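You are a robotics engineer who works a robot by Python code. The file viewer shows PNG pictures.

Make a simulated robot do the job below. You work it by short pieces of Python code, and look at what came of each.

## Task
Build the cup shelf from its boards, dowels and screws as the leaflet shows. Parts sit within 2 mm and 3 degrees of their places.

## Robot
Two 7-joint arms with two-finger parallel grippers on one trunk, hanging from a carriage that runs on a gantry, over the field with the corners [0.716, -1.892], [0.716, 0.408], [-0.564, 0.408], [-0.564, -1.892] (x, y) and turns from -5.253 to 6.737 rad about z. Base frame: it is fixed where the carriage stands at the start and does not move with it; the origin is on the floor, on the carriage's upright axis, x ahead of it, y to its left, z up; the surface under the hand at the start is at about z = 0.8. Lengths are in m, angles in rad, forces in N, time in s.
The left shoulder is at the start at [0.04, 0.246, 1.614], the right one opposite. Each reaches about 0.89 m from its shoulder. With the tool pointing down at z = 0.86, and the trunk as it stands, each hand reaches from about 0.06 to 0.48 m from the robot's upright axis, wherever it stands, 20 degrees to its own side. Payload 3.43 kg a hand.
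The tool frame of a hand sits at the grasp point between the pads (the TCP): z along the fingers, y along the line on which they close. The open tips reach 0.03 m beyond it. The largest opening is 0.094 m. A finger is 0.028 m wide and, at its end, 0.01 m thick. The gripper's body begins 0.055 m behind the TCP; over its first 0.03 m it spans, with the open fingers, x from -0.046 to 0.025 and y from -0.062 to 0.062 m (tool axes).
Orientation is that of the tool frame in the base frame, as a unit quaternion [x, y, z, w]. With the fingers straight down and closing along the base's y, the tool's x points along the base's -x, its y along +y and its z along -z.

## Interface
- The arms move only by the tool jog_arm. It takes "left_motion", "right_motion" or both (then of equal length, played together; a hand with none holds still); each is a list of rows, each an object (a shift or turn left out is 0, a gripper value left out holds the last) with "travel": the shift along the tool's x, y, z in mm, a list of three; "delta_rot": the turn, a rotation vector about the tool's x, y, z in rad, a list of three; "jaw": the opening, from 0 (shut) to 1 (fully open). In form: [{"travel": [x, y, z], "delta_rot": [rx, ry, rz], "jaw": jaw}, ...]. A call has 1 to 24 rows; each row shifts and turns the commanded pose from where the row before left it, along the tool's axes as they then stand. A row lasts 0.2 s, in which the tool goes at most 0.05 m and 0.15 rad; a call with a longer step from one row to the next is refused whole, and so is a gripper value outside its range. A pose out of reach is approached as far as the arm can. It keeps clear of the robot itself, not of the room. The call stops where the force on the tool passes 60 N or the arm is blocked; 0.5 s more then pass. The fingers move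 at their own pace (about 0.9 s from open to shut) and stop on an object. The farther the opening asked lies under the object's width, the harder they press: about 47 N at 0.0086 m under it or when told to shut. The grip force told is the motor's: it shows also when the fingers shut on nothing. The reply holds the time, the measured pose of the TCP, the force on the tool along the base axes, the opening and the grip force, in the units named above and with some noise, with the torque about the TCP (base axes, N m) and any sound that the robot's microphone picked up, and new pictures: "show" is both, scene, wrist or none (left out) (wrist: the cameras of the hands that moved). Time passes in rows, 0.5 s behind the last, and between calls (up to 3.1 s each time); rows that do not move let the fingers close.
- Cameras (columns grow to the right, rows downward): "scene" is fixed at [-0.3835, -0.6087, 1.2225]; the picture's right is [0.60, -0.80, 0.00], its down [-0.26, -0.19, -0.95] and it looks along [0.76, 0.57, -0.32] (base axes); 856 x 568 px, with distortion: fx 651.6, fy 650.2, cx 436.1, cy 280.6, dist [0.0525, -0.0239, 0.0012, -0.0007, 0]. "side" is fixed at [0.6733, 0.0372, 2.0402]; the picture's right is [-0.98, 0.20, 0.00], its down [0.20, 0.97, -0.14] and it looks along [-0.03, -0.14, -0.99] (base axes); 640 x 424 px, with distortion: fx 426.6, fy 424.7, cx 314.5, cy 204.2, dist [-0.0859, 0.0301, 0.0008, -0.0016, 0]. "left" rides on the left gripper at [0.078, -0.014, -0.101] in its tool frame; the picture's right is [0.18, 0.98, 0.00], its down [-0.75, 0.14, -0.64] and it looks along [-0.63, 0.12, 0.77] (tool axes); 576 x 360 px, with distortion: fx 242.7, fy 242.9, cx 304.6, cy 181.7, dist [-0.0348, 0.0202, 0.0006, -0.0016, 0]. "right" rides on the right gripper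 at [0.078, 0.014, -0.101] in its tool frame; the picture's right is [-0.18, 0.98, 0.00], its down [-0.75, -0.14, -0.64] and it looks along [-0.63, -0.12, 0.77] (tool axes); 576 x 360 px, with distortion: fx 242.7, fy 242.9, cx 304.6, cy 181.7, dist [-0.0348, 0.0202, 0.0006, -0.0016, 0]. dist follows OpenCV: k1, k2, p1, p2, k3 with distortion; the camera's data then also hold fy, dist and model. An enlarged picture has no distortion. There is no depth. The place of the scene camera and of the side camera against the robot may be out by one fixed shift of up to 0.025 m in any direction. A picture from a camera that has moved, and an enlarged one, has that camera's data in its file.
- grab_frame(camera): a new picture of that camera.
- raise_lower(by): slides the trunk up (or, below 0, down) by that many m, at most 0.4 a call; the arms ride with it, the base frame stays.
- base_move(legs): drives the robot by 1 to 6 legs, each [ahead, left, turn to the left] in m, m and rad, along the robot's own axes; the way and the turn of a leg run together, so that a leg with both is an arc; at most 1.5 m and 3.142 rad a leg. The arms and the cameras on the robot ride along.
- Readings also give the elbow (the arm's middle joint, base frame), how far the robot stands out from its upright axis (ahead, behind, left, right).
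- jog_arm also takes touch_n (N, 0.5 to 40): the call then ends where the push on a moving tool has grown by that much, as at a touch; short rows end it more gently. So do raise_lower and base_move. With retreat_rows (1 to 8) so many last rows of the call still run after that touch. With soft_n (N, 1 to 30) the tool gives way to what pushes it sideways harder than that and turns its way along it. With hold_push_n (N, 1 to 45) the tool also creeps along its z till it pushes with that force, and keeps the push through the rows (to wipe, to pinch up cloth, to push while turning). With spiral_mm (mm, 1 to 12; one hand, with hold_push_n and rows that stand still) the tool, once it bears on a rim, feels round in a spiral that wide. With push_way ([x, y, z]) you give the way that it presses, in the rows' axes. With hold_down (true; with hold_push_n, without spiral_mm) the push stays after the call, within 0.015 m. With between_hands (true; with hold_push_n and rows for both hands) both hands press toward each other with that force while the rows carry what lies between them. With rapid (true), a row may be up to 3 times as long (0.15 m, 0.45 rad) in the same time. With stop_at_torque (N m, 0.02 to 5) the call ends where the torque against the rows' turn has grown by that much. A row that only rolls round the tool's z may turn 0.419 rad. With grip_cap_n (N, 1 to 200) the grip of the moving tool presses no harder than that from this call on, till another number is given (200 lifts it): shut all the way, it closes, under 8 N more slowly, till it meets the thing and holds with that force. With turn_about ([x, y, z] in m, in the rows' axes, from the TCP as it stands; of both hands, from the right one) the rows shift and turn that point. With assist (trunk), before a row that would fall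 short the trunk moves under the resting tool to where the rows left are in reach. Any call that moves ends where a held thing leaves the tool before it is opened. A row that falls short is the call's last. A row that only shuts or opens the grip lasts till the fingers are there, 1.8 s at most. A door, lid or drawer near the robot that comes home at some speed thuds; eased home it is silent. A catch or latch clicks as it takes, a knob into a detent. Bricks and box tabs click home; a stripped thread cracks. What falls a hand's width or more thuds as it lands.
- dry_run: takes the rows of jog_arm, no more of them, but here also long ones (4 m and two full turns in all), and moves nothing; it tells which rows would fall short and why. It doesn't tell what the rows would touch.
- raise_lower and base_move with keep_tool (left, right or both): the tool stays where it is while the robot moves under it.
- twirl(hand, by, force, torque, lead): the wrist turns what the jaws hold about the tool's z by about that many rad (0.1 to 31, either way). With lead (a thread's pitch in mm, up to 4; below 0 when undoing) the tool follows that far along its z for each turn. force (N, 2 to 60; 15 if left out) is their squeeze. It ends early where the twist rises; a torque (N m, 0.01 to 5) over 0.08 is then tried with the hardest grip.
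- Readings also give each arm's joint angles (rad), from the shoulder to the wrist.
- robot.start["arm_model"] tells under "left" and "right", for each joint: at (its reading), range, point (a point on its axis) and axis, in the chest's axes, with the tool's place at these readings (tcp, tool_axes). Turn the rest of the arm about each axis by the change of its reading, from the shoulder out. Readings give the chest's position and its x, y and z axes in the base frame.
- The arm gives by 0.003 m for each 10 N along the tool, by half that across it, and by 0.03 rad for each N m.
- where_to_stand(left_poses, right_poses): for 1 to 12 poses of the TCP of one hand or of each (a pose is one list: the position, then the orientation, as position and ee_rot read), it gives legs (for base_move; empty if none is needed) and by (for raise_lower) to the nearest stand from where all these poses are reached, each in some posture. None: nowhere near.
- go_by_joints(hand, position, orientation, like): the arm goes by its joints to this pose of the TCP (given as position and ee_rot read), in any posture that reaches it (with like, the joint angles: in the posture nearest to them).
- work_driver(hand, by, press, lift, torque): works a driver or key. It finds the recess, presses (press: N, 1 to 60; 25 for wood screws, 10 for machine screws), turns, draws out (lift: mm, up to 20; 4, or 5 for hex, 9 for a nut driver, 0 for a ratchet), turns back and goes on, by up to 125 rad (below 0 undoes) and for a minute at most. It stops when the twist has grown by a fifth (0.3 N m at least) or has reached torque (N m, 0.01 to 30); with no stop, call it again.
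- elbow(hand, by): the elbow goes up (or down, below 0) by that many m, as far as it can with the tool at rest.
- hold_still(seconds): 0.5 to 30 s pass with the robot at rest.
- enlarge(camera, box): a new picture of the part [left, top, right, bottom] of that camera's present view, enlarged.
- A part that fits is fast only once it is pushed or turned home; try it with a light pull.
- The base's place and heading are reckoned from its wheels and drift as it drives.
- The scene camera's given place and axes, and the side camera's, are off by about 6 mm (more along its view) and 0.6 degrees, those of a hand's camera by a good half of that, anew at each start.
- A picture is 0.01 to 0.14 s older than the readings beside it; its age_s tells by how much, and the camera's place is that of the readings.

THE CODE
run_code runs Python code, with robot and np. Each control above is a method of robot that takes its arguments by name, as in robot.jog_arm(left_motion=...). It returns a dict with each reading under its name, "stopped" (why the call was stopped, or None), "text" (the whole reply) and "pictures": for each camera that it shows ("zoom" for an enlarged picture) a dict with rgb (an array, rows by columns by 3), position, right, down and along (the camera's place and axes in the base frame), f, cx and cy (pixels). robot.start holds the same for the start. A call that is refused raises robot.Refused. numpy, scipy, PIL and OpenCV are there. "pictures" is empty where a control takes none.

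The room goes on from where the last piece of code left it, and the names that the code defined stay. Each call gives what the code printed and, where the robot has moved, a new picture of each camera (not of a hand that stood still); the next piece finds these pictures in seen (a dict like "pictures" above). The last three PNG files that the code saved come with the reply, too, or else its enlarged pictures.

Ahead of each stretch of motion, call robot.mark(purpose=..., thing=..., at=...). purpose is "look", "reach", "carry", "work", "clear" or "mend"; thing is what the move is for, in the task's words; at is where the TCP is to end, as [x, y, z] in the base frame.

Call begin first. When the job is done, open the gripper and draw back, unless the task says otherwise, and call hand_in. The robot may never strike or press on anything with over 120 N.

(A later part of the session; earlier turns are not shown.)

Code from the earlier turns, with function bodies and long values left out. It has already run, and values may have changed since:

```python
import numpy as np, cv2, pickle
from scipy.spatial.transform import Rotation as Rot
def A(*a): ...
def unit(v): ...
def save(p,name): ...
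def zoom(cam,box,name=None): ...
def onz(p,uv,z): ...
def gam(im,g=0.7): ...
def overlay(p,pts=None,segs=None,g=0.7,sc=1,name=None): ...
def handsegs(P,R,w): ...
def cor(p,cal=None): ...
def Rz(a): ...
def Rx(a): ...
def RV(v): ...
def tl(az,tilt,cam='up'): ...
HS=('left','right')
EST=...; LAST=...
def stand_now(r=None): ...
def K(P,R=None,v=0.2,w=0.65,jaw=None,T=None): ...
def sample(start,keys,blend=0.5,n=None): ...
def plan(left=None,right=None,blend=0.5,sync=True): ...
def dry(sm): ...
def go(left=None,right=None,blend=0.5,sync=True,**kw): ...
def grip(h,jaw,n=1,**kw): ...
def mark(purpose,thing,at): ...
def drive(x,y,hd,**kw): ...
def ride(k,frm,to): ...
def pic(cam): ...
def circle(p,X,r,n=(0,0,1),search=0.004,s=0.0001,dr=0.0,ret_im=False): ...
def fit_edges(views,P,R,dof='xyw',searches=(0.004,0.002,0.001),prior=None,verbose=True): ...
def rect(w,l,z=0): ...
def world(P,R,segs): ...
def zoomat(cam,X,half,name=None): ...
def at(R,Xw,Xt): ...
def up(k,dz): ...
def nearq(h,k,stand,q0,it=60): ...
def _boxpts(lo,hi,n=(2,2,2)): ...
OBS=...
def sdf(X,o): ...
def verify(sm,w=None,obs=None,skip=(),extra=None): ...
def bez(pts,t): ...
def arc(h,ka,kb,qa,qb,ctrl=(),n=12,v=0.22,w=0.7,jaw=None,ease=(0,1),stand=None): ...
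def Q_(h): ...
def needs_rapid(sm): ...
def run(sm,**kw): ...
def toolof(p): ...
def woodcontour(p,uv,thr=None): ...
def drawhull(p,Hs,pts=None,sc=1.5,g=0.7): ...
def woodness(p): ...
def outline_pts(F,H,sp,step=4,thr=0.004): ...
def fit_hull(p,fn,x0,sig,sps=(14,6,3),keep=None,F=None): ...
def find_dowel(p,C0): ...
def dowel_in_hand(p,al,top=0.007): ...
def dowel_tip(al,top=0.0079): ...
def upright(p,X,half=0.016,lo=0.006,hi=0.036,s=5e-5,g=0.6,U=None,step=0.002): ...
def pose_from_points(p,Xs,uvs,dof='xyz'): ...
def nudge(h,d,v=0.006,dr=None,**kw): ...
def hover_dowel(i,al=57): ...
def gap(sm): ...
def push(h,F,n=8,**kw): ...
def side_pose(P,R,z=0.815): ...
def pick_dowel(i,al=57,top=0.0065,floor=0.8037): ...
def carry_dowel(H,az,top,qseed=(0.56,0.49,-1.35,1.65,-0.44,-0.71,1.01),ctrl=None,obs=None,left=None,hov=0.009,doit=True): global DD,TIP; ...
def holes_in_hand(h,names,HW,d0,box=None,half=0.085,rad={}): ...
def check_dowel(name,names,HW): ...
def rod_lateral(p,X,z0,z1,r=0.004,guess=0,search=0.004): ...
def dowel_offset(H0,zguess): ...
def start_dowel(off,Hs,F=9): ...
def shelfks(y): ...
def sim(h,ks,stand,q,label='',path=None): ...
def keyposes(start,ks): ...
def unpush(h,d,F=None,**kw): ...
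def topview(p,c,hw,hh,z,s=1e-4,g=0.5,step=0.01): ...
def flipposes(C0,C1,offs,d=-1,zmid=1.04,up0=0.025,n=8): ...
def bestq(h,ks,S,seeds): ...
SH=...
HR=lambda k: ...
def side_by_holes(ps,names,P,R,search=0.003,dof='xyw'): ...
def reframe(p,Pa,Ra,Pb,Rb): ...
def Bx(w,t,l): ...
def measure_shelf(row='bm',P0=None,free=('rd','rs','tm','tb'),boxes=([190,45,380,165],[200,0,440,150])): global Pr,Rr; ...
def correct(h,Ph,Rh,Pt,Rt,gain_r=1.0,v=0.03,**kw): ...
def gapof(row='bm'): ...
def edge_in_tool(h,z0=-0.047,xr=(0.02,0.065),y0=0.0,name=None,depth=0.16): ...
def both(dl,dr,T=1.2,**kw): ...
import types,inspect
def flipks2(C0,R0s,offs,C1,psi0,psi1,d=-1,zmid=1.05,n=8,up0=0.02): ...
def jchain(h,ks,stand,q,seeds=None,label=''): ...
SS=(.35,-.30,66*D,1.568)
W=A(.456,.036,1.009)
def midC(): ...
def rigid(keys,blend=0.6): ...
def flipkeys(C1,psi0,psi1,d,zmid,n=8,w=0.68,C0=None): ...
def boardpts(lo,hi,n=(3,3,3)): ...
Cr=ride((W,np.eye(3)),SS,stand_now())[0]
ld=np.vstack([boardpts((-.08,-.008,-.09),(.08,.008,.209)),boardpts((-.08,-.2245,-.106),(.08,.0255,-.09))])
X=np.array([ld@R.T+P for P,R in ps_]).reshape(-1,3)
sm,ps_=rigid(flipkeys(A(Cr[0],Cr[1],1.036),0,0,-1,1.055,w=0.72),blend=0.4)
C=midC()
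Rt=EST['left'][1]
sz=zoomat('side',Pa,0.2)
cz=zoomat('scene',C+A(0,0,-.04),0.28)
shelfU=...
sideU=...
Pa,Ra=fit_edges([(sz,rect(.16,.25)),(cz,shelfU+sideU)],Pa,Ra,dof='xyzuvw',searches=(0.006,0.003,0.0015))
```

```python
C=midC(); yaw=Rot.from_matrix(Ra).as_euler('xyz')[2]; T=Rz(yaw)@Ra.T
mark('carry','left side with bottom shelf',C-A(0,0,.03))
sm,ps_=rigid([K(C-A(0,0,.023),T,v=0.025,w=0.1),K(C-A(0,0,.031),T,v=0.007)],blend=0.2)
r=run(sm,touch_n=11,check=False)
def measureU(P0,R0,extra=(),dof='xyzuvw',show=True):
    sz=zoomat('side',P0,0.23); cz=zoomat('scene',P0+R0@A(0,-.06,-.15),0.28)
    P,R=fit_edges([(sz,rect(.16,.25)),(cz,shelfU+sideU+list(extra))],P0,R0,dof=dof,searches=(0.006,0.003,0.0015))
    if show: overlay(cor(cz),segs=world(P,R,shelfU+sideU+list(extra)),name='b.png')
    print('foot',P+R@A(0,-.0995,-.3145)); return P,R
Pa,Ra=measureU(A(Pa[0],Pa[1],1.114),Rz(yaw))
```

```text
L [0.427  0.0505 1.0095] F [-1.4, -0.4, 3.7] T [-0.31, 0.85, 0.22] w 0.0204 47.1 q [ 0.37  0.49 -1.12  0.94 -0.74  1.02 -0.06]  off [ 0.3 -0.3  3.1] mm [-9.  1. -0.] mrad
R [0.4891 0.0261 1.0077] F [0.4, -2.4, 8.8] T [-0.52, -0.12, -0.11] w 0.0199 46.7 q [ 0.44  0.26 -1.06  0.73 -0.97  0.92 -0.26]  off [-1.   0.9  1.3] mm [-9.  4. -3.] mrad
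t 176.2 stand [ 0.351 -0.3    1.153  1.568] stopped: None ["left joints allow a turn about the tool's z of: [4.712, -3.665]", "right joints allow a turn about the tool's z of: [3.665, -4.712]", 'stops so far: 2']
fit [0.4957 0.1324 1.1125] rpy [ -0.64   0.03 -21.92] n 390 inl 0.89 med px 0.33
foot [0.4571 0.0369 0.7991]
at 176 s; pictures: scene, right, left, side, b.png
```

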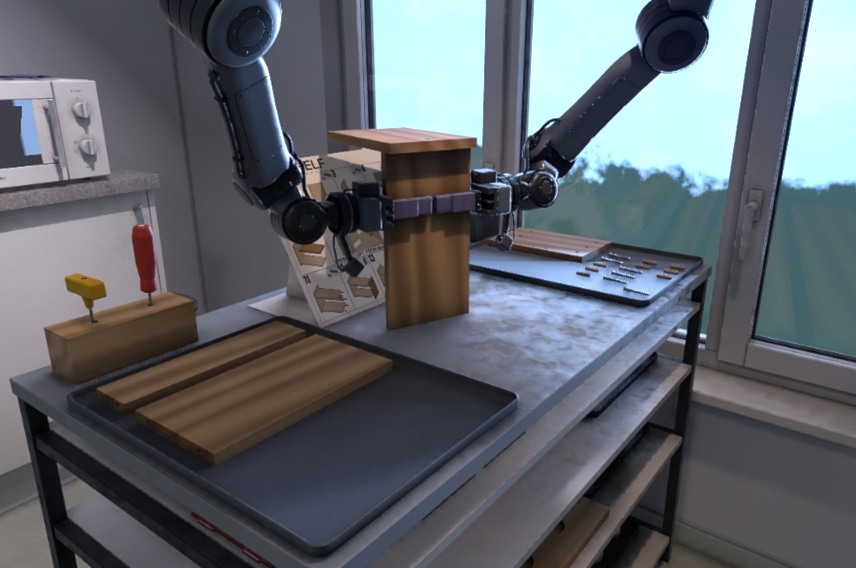

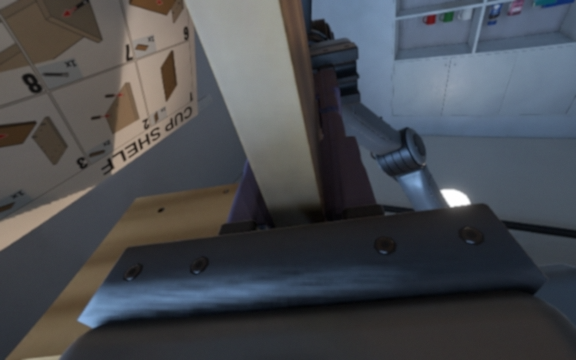

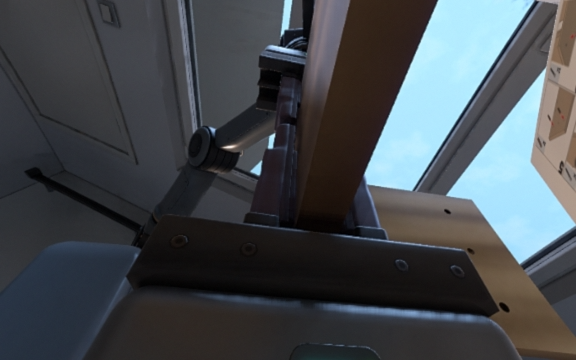

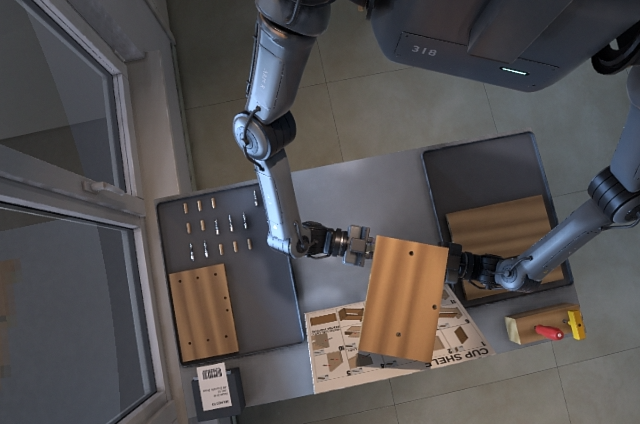

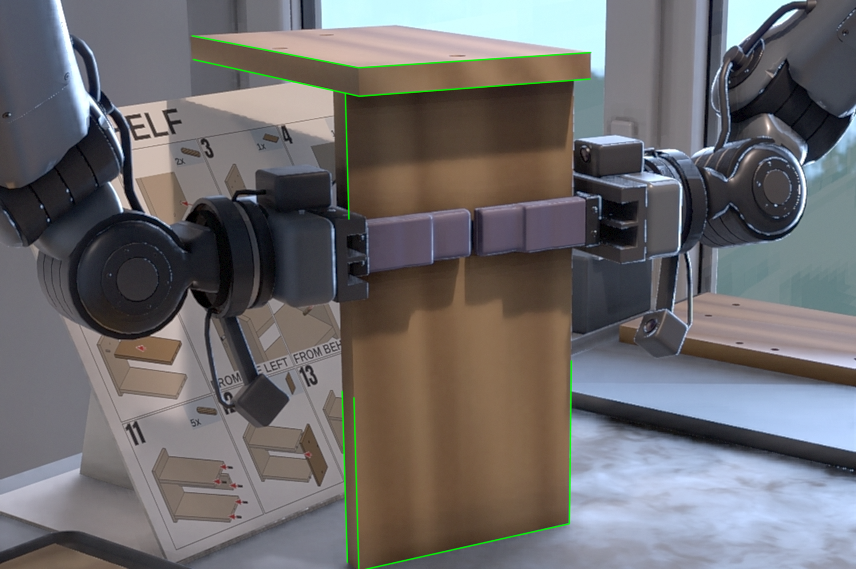

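```python
sz=zoomat('side',A(.87,-.18,.808),0.11); cz=zoomat('scene',A(.83,-.18,.808),0.07)
save(topview(sz,(.85,-.175),.07,.065,.808,s=1.5e-4,g=.7),'a.png'); save(gam(cz['rgb']),'b.png')
hz=zoomat('side',Pa+Ra@A(0,-.0995,0),0.05); save(gam(hz['rgb']),'c.png')
```

```text
at 176 s; pictures: a.png, b.png, c.png
```

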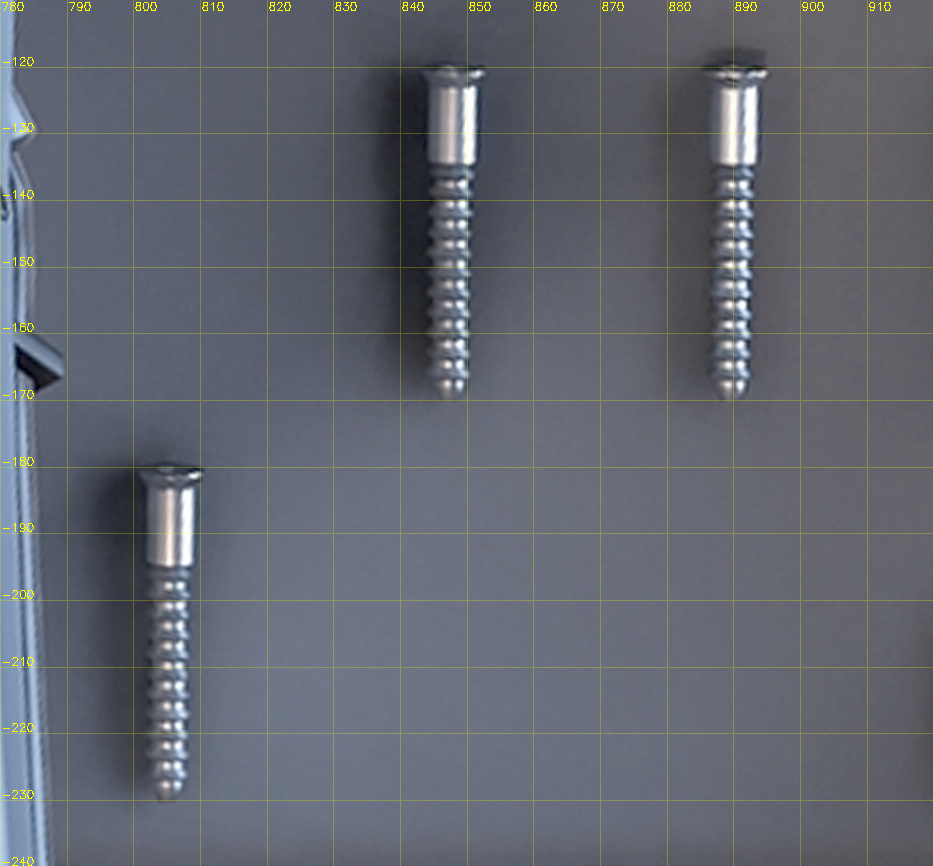

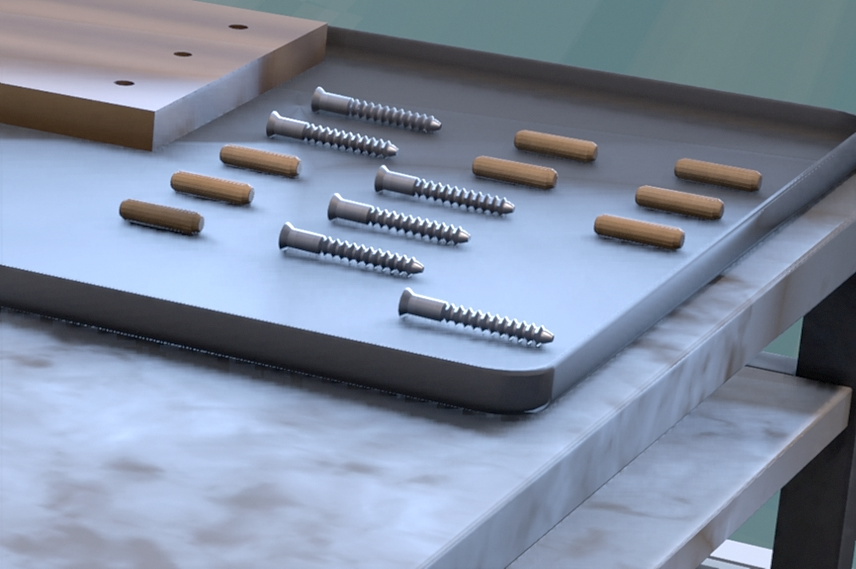

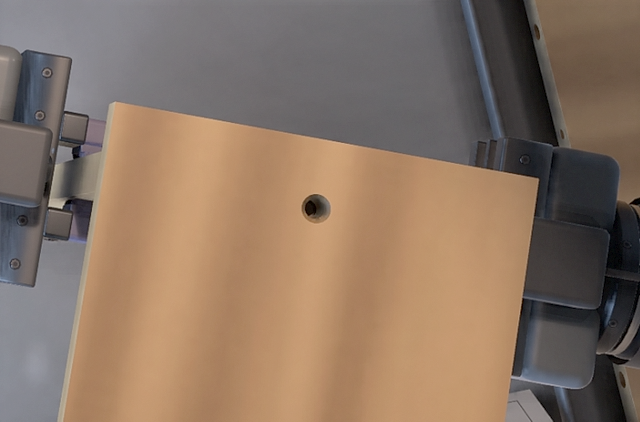

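```python
back=lambda k,d:(k[0]-k[1][:,2]*d,k[1])
SCR={0:(.8056,-.1797),1:(.8480,-.1198),2:(.8902,-.1198),3:(.932,-.1198),4:(.973,-.0595),5:(1.015,-.0595)}   # tops of the heads
def uobs(P,R,two=False,rail=False):
    o={'sideU':(P+R@A(0,0,-.008),R,A(.08,.125,.008)),'shelfU':(P+R@A(0,-.0995,-.165),R,A(.08,.008,.1493))}
    if two: o['shelfV']=(P+R@A(0,.0785,-.165),R,A(.08,.008,.1493))
    if rail: o['railU']=(P+R@A(-.068,-.0105,-.165),R,A(.008,.035,.1493))
    return o
def screwpose(xy,dz=0): return (A(xy[0],xy[1]-.018,.8342+dz),tl(90,0,'up'))
HOLD={h:EST[h] for h in HS}; QHOLD={h:Q_(h) for h in HS}
kh=screwpose(SCR[0],0.025); kh=(kh[0]+A(-.002,.001,0),kh[1])
qi,e,m=nearq('right',kh,stand_now(),[0.75,0.77,-2.0,1.23,-0.35,-0.24,-1.48]); print(qi,e,m)
kb=back(EST['right'],.09)
ks=[K(None,None,T=0.5,jaw=0.42),K(kb,v=0.14)]+arc('right',kb,up(kh,.02),Q_('right'),qi,ctrl=[kb[0]+A(.12,-.05,0),kh[0]+A(-.01,.01,.13)],jaw=0.24,w=0.7)+[K(kh,v=0.08)]
sm=plan(right=ks); verify(sm,w={'right':.04},obs=uobs(Pa,Ra)); print(gap(sm))
mark('reach','screw',screwpose(SCR[0])[0])
r=run(sm)
hz=zoomat('right',A(SCR[0][0],SCR[0][1]-.025,.808),0.06); save(gam(hz['rgb']),'a.png')
cz=zoomat('scene',A(SCR[0][0],SCR[0][1]-.025,.825),0.07); overlay(cor(cz),segs=handsegs(*EST['right'],LAST['right_grip_width']) if False else [],name='b.png')
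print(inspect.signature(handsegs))
```

```text
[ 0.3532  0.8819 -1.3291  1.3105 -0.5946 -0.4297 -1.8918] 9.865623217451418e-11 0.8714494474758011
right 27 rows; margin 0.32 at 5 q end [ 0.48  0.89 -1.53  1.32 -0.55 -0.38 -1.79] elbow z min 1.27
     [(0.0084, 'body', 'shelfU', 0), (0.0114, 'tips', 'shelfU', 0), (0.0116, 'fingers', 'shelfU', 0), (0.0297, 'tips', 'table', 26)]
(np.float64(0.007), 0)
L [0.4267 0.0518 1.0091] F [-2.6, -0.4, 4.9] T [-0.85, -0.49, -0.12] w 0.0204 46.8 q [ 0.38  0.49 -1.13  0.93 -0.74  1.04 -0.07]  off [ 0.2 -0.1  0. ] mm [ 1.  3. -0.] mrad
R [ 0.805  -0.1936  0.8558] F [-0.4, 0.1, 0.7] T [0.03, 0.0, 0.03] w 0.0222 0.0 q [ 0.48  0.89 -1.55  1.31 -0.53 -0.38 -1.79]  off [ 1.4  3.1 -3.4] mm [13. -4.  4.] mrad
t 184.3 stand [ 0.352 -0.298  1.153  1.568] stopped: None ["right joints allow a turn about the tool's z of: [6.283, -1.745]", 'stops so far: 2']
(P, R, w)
at 184 s; pictures: scene, right, left, side, a.png, b.png
```

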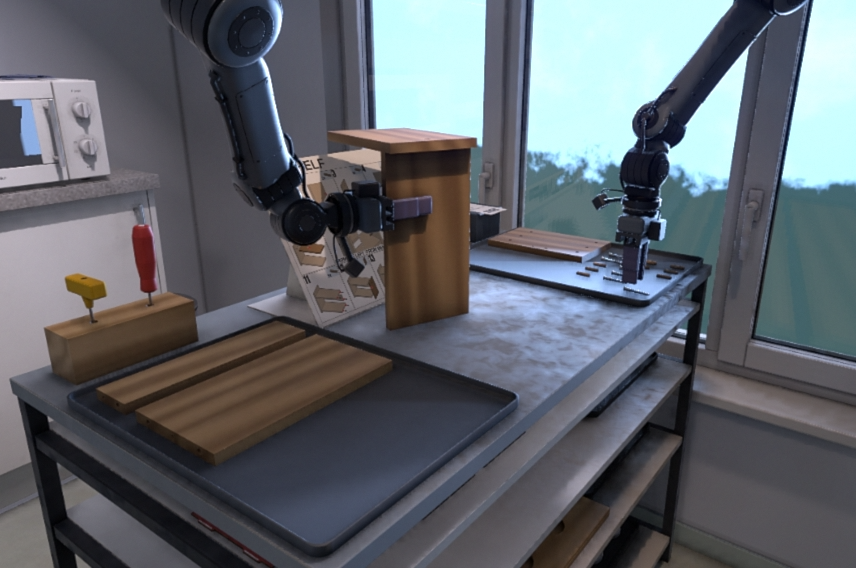

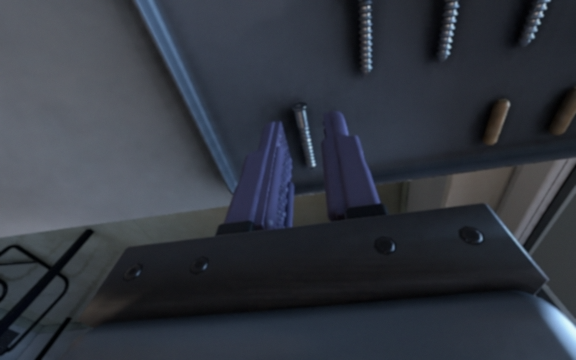

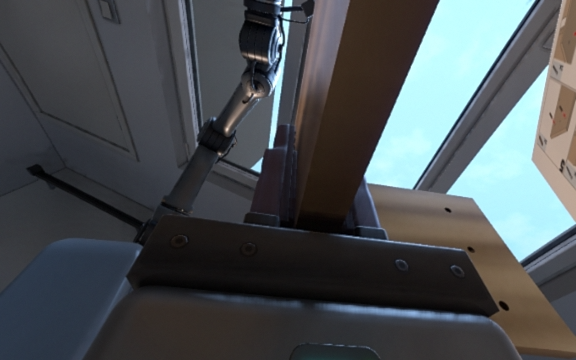

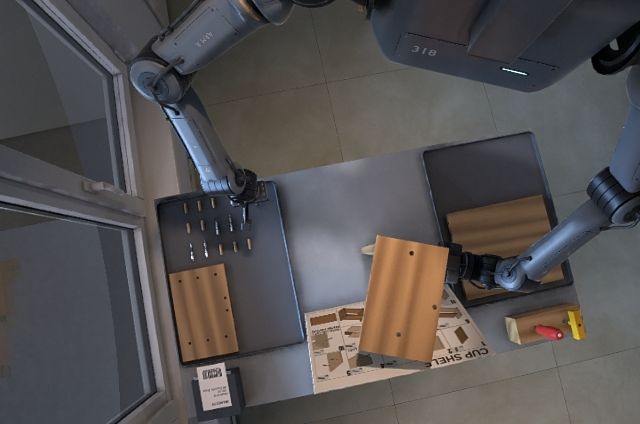

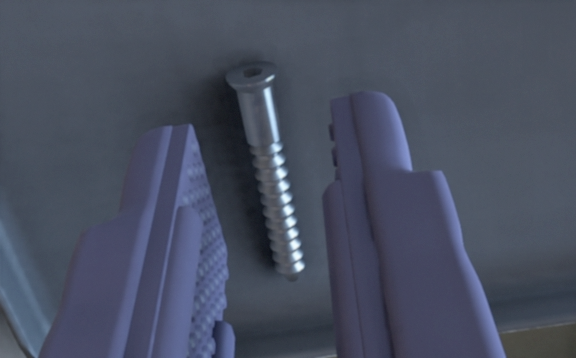

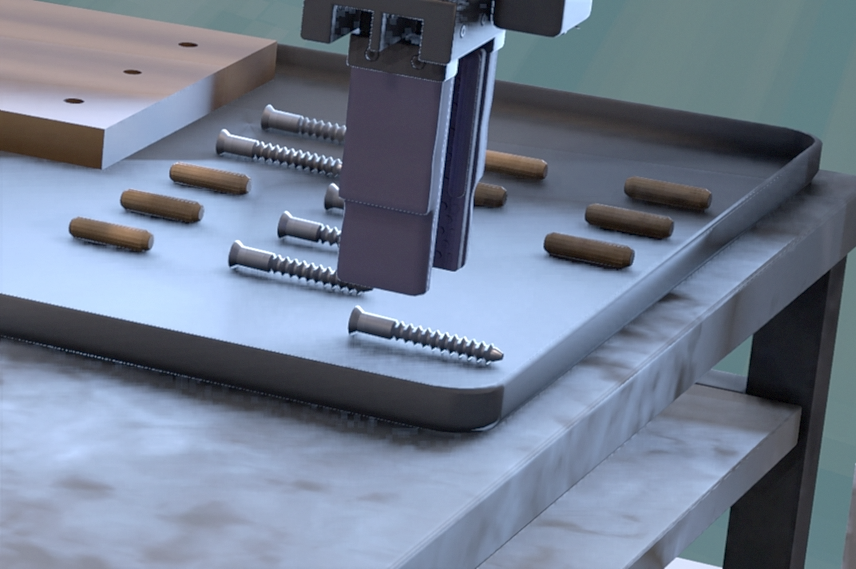

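```python
q=cor(hz); P,R=toolof(hz)
Hd=onz(q,(251,73),.8087); Tp=onz(q,(292,281),.8068); print(Hd,Tp,np.linalg.norm(Hd-Tp),'tool',P,EST['right'][0])
hw=pic('right')
Xs=[A(.8056,-.1797,.8087),A(.805,-.2302,.8068)]
x,e=pose_from_points(hz,Xs,np.array([(251,73),(292,281)]));print(x,e)
overlay(cor(cz),segs=handsegs(P,R,0.0222),name='b.png')
Xs=[A(.8056,-.1797,.8087),A(.805,-.2302,.8068),A(.8473,-.1700,.8068),A(.8897,-.1700,.8068),A(.931,-.2156,.8077)]
overlay(cor(hw),Xs,sc=2,name='a.png')
```

```text
[ 0.8028 -0.1804  0.8087] [ 0.8022 -0.2312  0.8068] 0.05075979607572535 tool [ 0.8046 -0.1939  0.8575] [ 0.805  -0.1936  0.8558]
[-0.0027 -0.0005  0.0007  0.    ] 0.07724333448845755
at 184 s; pictures: b.png, a.png
```

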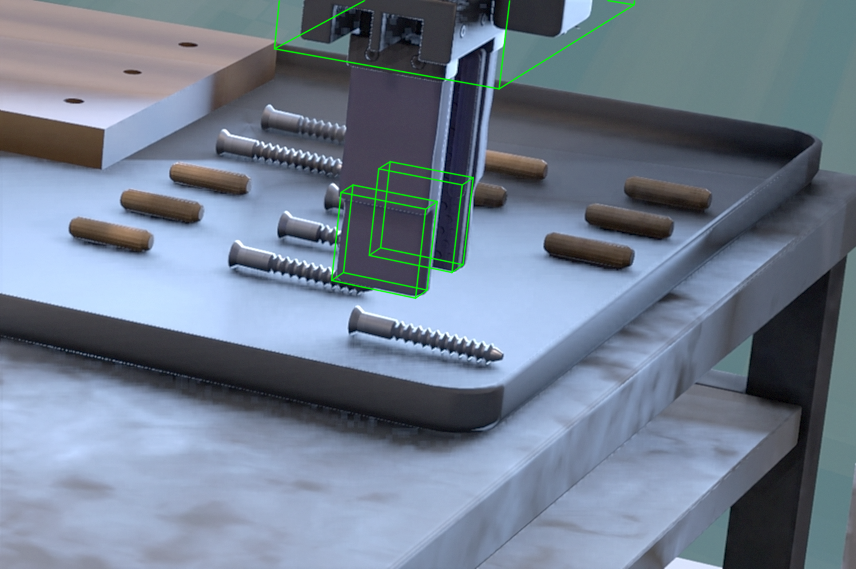

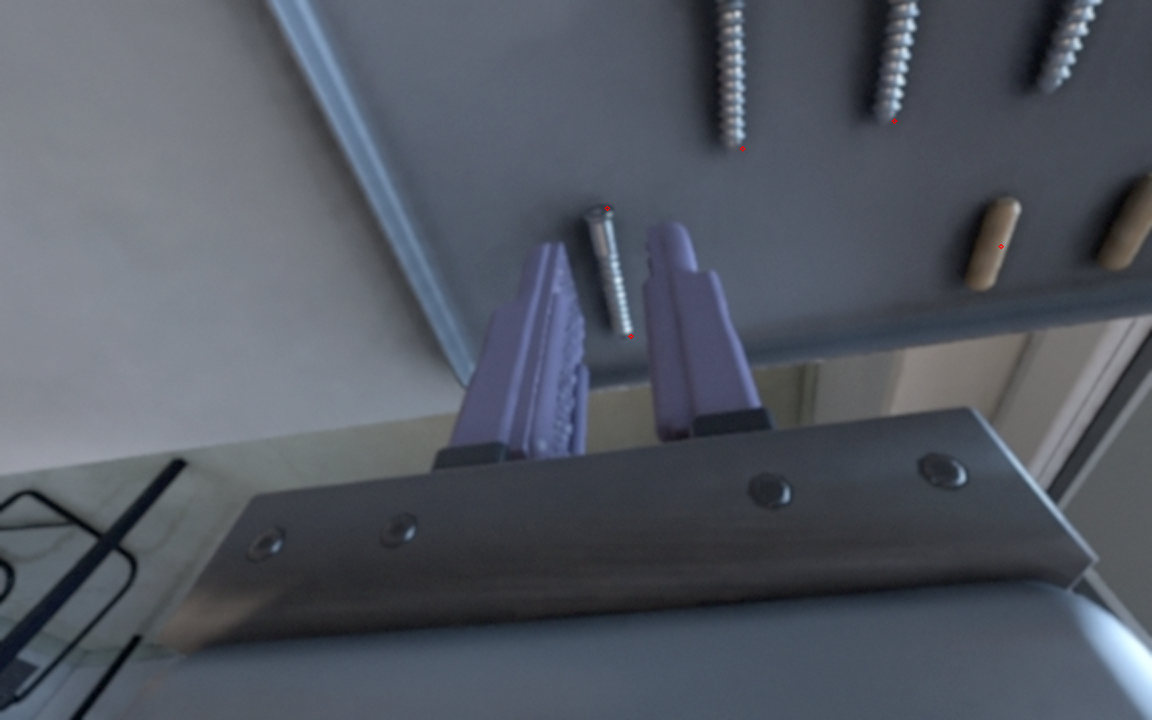

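```python
def pick_screw(hz,uvH,uvT,i,tilt=2.1):
    Xs=[A(SCR[i][0],SCR[i][1],.8087),A(SCR[i][0]-.0006,SCR[i][1]-.0503,.8068)]
    q=cor(hz); P,R=toolof(hz); dE=EST['right'][0]-P
    Hd=onz(q,uvH,.8087+.0007); Tp=onz(q,uvT,.8068+.0007); d=unit((Hd-Tp)*A(1,1,0)); az=np.degrees(np.arctan2(d[1],d[0]))
    print('head',Hd,'len',round(np.linalg.norm(Hd-Tp),4),'az',round(az,1)); assert abs(az-90)<15
    G=Hd-d*.0185+dE; G[2]=.8044+dE[2]+.0005
    kp=at(tl(az,tilt,'up'),G,A(0,0,.03)); mark('reach','screw',kp[0])
    r=go(right=[K(up(kp,0.005),v=0.04,w=0.3,jaw=0.24),K(up(kp,-0.005),v=0.007)],blend=0.2,touch_n=2.5,check=False)
    print('touch at',EST['right'][0]-kp[0]); assert r['stopped']
    r=grip('right',0.0)
    h2=zoom('right',[245,90,373,170]); save(gam(h2['rgb']),'a.png'); return h2
h2=pick_screw(hz,(251,73),(292,281),0)
cz=zoomat('scene',A(SCR[0][0],SCR[0][1]-.025,.815),0.07); save(gam(cz['rgb']),'b.png')
```

```text
head [ 0.8029 -0.1802  0.8094] len 0.0505 az 89.4
L [0.4266 0.0517 1.009 ] F [-1.3, 0.7, 0.0] T [-0.02, 0.7, -0.04] w 0.0204 47.1 q [ 0.38  0.49 -1.13  0.93 -0.74  1.04 -0.06]  off [-0.3 -0.1 -0.2] mm [-3. -1. -0.] mrad
R [ 0.8027 -0.1978  0.8347] F [-0.5, 0.3, 0.1] T [0.02, 0.02, 0.01] w 0.0222 0.0 q [ 0.45  0.84 -1.56  1.23 -0.46 -0.34 -1.82]  off [-0.3  1.6  6.5] mm [-7. -1. -0.] mrad
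t 186.8 stand [ 0.353 -0.298  1.153  1.568] stopped: stopped in row 9 (right hand): the force on the tool changed by as much as was asked; the commanded pose now lies on the row's line, as far along as the tool got ["right joints allow a turn about the tool's z of: [6.283, -1.745]", 'stops so far: 2', "stopped in row 9 (right hand): the force on the tool changed by as much as was asked; the commanded pose now lies on the row's line, as far along as the tool got"]
touch at [-0.0003  0.0016  0.0015]
L [0.4265 0.0517 1.009 ] F [0.6, 0.6, -5.5] T [-0.23, 0.06, 0.11] w 0.0204 46.9 q [ 0.38  0.49 -1.13  0.93 -0.74  1.04 -0.06]  off [-0.  -0.1  0. ] mm [-1.  1.  3.] mrad
R [ 0.8028 -0.198   0.8348] F [-0.5, 0.3, -0.4] T [0.02, 0.01, 0.0] w 0.0056 46.8 q [ 0.45  0.84 -1.56  1.23 -0.45 -0.33 -1.82]  off [ 0.1 -0.5  0.1] mm [ 7.  4. -3.] mrad
t 187.6 stand [ 0.352 -0.298  1.153  1.568] stopped: None ["right joints allow a turn about the tool's z of: [6.283, -1.745]", 'stops so far: 2']
at 188 s; pictures: scene, right, left, side, a.png, b.png
```

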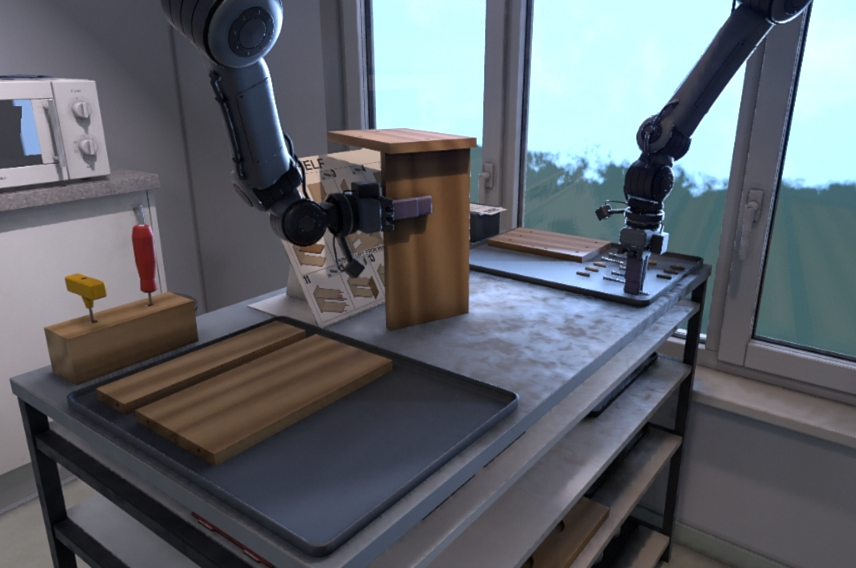

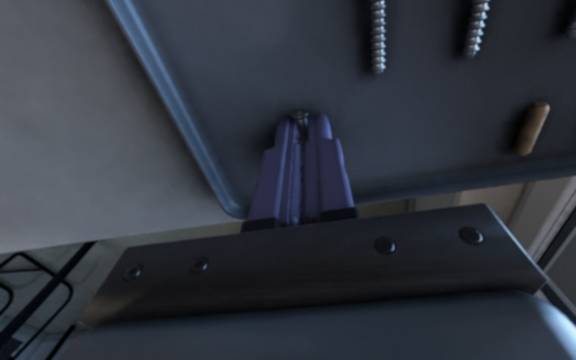

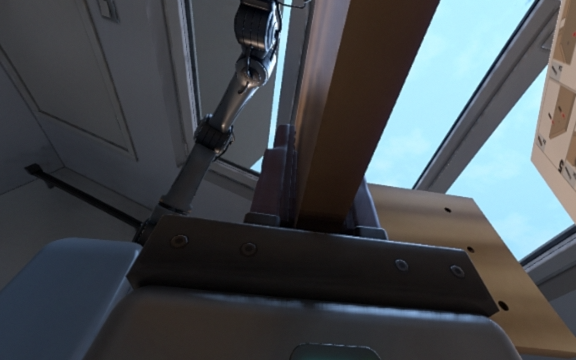

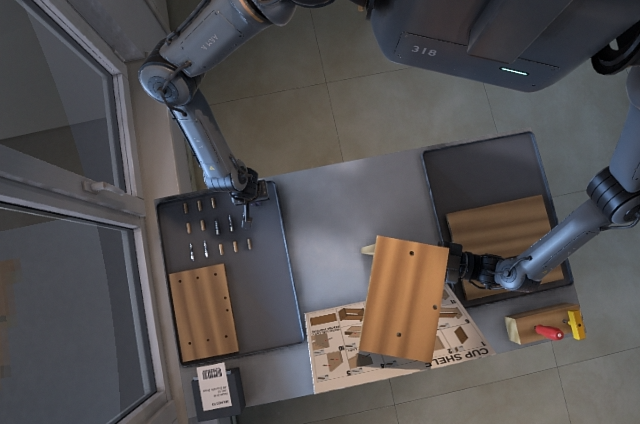

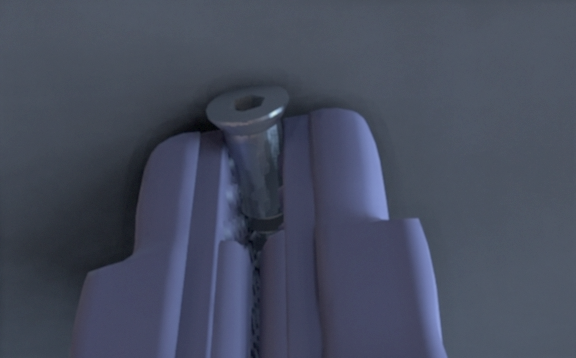

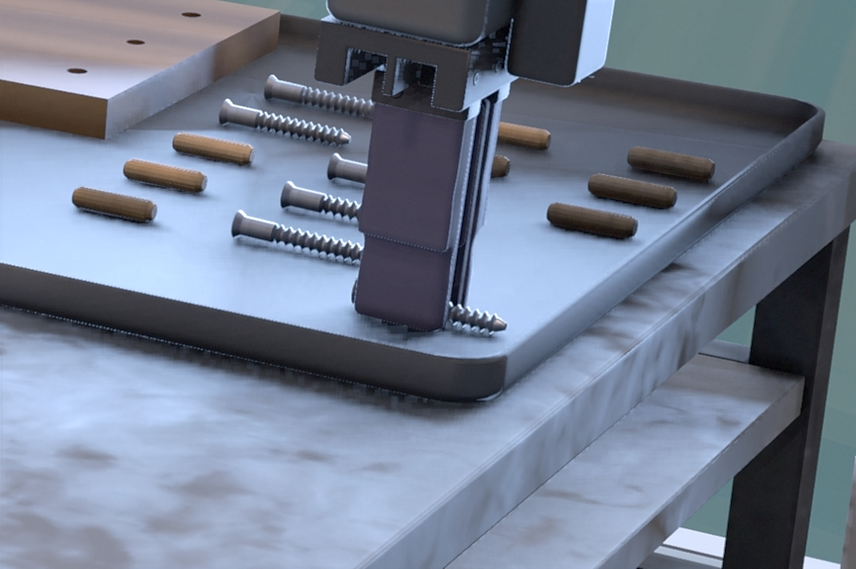

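```python
Pa,Ra=measureU(Pa,Ra,show=False)
def holeU(name,P,R):
    x,y=SH[name]; X=P+R@A(x,-y,0); hz=zoomat('side',X,0.05); return circle(hz,X,0.0052,n=R[:,2],search=0.003,dr=0.0004,ret_im=True)
Hs,rr,im=holeU('bm',Pa,Ra); print(Hs,rr,Pa+Ra@A(0,-.0995,0))
STIP=A(-.0328,0,.0262)
def carry_screw(H,az,obs,hov=0.008,seed=(0.66,0.6,-1.95,1.8,0.9,0.05,-2.5),doit=True,n=None):
    R=tl(az,90,'up')
    if n is not None: R=RV(np.cross([0,0,1],n))@R
    kh=at(R,H+A(0,0,hov),STIP); qi,e,m=nearq('right',kh,stand_now(),seed); P0=EST['right'][0]
    kb=up(back(kh,.02),.02)
    ks=[K(P0+A(0,0,.03),None,v=0.1)]+arc('right',up(EST['right'],.03),kb,Q_('right'),qi,ctrl=[P0+A(-.03,0,.25),kb[0]-R[:,2]*.1+A(0,0,.03)],w=0.7)+[K(kh,v=0.06)]
    sm=plan(right=ks); verify(sm,obs=obs,extra={'right':STIP[None]}); print('hands apart',gap(sm))
    if doit: mark('carry','screw',kh[0]-A(0,0,hov+.012)); return run(sm)
    return sm
sm=carry_screw(Hs,120,uobs(Pa,Ra),n=Ra[:,2],doit=False)
```

```text
fit [0.4948 0.1327 1.1123] rpy [ -0.81   0.07 -21.79] n 392 inl 0.9 med px 0.3
foot [0.4558 0.0363 0.7993]
[0.4581 0.0398 1.1137] 0.005400000000000001 [0.4578 0.0403 1.1137]
right 20 rows; margin 0.26 at 11 q end [ 0.29  0.7  -1.52  1.85  0.56  0.16 -2.65] elbow z min 1.3
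     [(0.0079, 'body', 'sideU', 19), (0.008, 'load', 'sideU', 19), (0.0096, 'tips', 'table', 0), (0.0128, 'load', 'table', 0)]
hands apart (np.float64(0.109), 19)
at 188 s; pictures: 395_zoom.png, 397_zoom.png, 399_zoom.png
```

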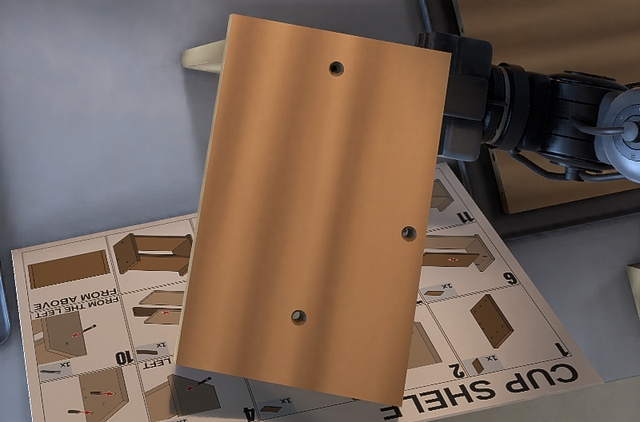

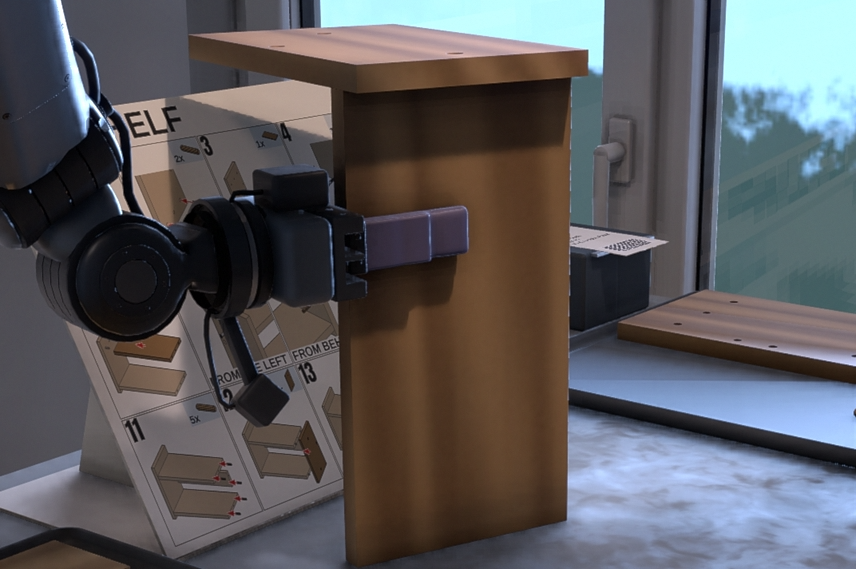

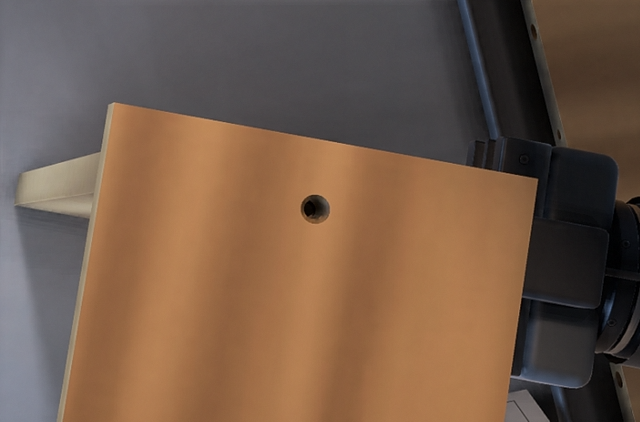

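```python
r=carry_screw(Hs,112,uobs(Pa,Ra),n=Ra[:,2],seed=(0.55,0.55,-1.8,1.8,0.9,0.05,-2.6))
cz=zoomat('scene',Hs+A(0,0,.025),0.05); im,U=upright(cz,Hs,half=.022,hi=.066,s=1e-4); save(im,'a.png')
sz=zoomat('side',Hs+A(0,0,.03),0.05); P,R=EST['right']
overlay(cor(sz),[Hs,P+R@A(.0175,0,.0262)],sc=1.5,name='b.png')
```

```text
right 20 rows; margin 0.24 at 11 q end [ 0.23  0.64 -1.54  1.85  0.71  0.09 -2.72] elbow z min 1.29
     [(0.008, 'load', 'sideU', 19), (0.0096, 'tips', 'table', 0), (0.0128, 'load', 'table', 0), (0.015, 'load', 'rimS', 0)]
hands apart (np.float64(0.107), 19)
L [0.4267 0.0515 1.009 ] F [-0.7, 0.5, -6.4] T [-0.27, 0.13, 0.05] w 0.0204 47.0 q [ 0.38  0.49 -1.13  0.93 -0.74  1.04 -0.06]  off [ 0.3 -0.3  0. ] mm [-2.  2. -0.] mrad
R [0.4687 0.0151 1.1548] F [0.4, 1.0, 0.5] T [0.02, 0.02, 0.04] w 0.0056 46.7 q [ 0.22  0.64 -1.52  1.86  0.7   0.09 -2.72]  off [ 1.  -1.6  0. ] mm [ 2. -4.  3.] mrad
t 192.1 stand [ 0.352 -0.298  1.153  1.568] stopped: None ["right joints allow a turn about the tool's z of: [6.283, -0.349]", 'stops so far: 2']
at 192 s; pictures: scene, right, side, a.png, b.png
```

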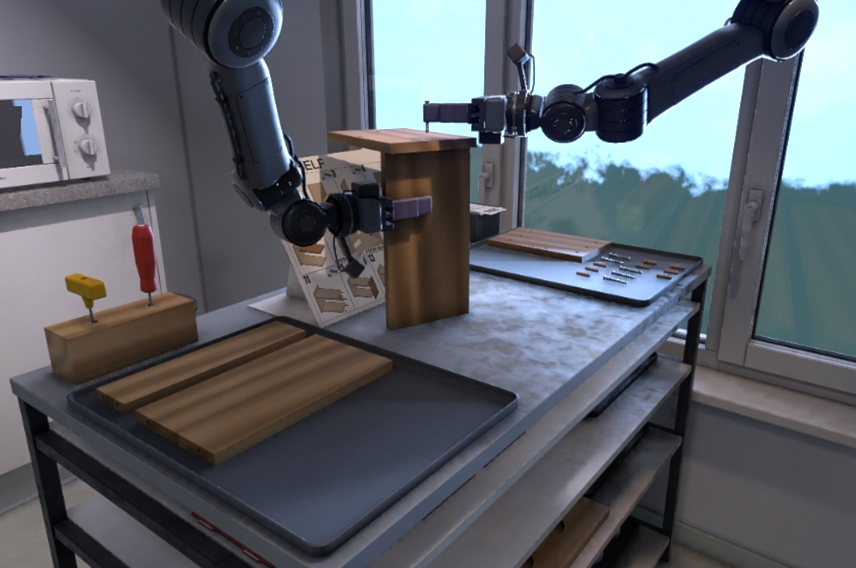

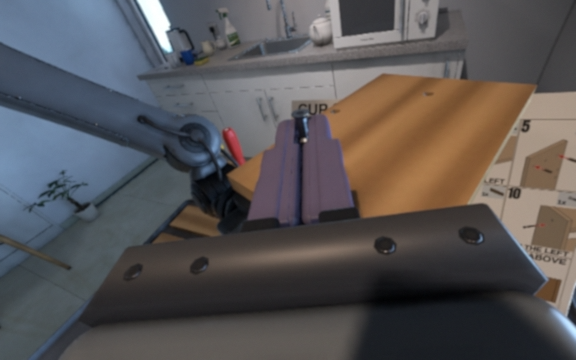

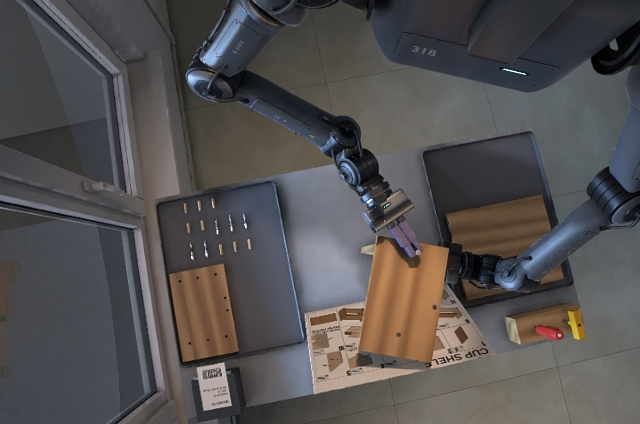

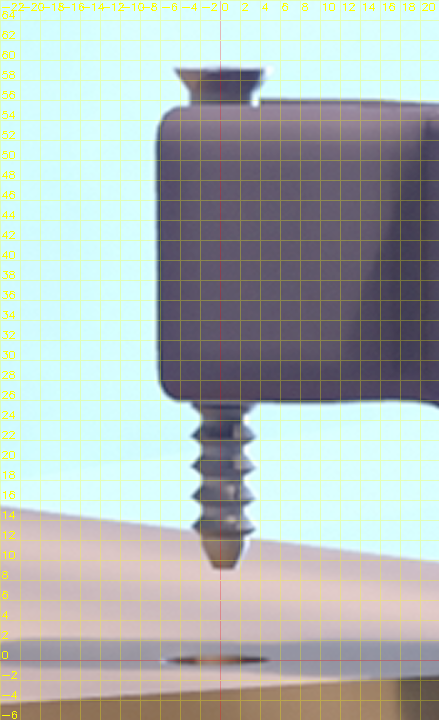

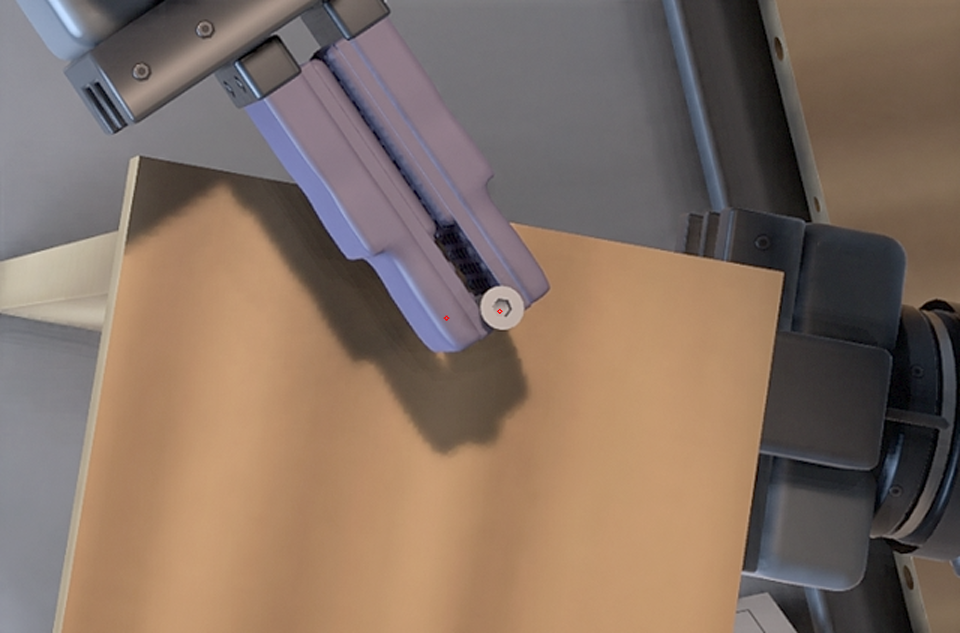

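```python
P,R=EST['right']
Hh=circle(sz,A(*(P+R@A(.0175,0,.0262))[:2],Hs[2]+.059),0.0049,search=0.004); tip=Hh-R[:,0]*.0503
off=tip-Hs; print('tip-hole by side cam',off*1e3,'lateral',off@U*1e3)
off=off+U*0.5*(0.0006-off@U)
Pn=P-A(off[0],off[1],0); mark('carry','screw',Pn-A(0,0,.020))
r=go(right=[K(Pn-A(0,0,.005),None,v=0.02),K(Pn-Ra[:,2]*.020,None,v=0.012)],blend=0.2,touch_n=4,check=False)
cz=zoomat('scene',Hs+A(0,0,.025),0.05); im,U=upright(cz,Hs,half=.022,hi=.066,s=1e-4); save(im,'a.png')
```

```text
tip-hole by side cam [ 0.0582 -1.4967  8.7039] lateral 1.2172350670056364
L [0.4265 0.0515 1.009 ] F [-0.8, 0.2, -7.2] T [-0.42, 0.08, 0.01] w 0.0204 46.9 q [ 0.38  0.49 -1.13  0.93 -0.74  1.04 -0.06]  off [-0.3 -0.1 -0.1] mm [-3. -1. -1.] mrad
R [0.4682 0.0164 1.1343] F [-0.4, 0.6, 0.8] T [-0.01, 0.04, -0.04] w 0.0056 47.4 q [ 0.21  0.62 -1.52  1.78  0.7   0.13 -2.7 ]  off [-0.9  0.6 -0.9] mm [1. 1. 0.] mrad
t 194.1 stand [ 0.352 -0.298  1.153  1.568] stopped: None ["right joints allow a turn about the tool's z of: [6.283, -0.349]", 'stops so far: 2']
at 194 s; pictures: scene, right, side, a.png
```

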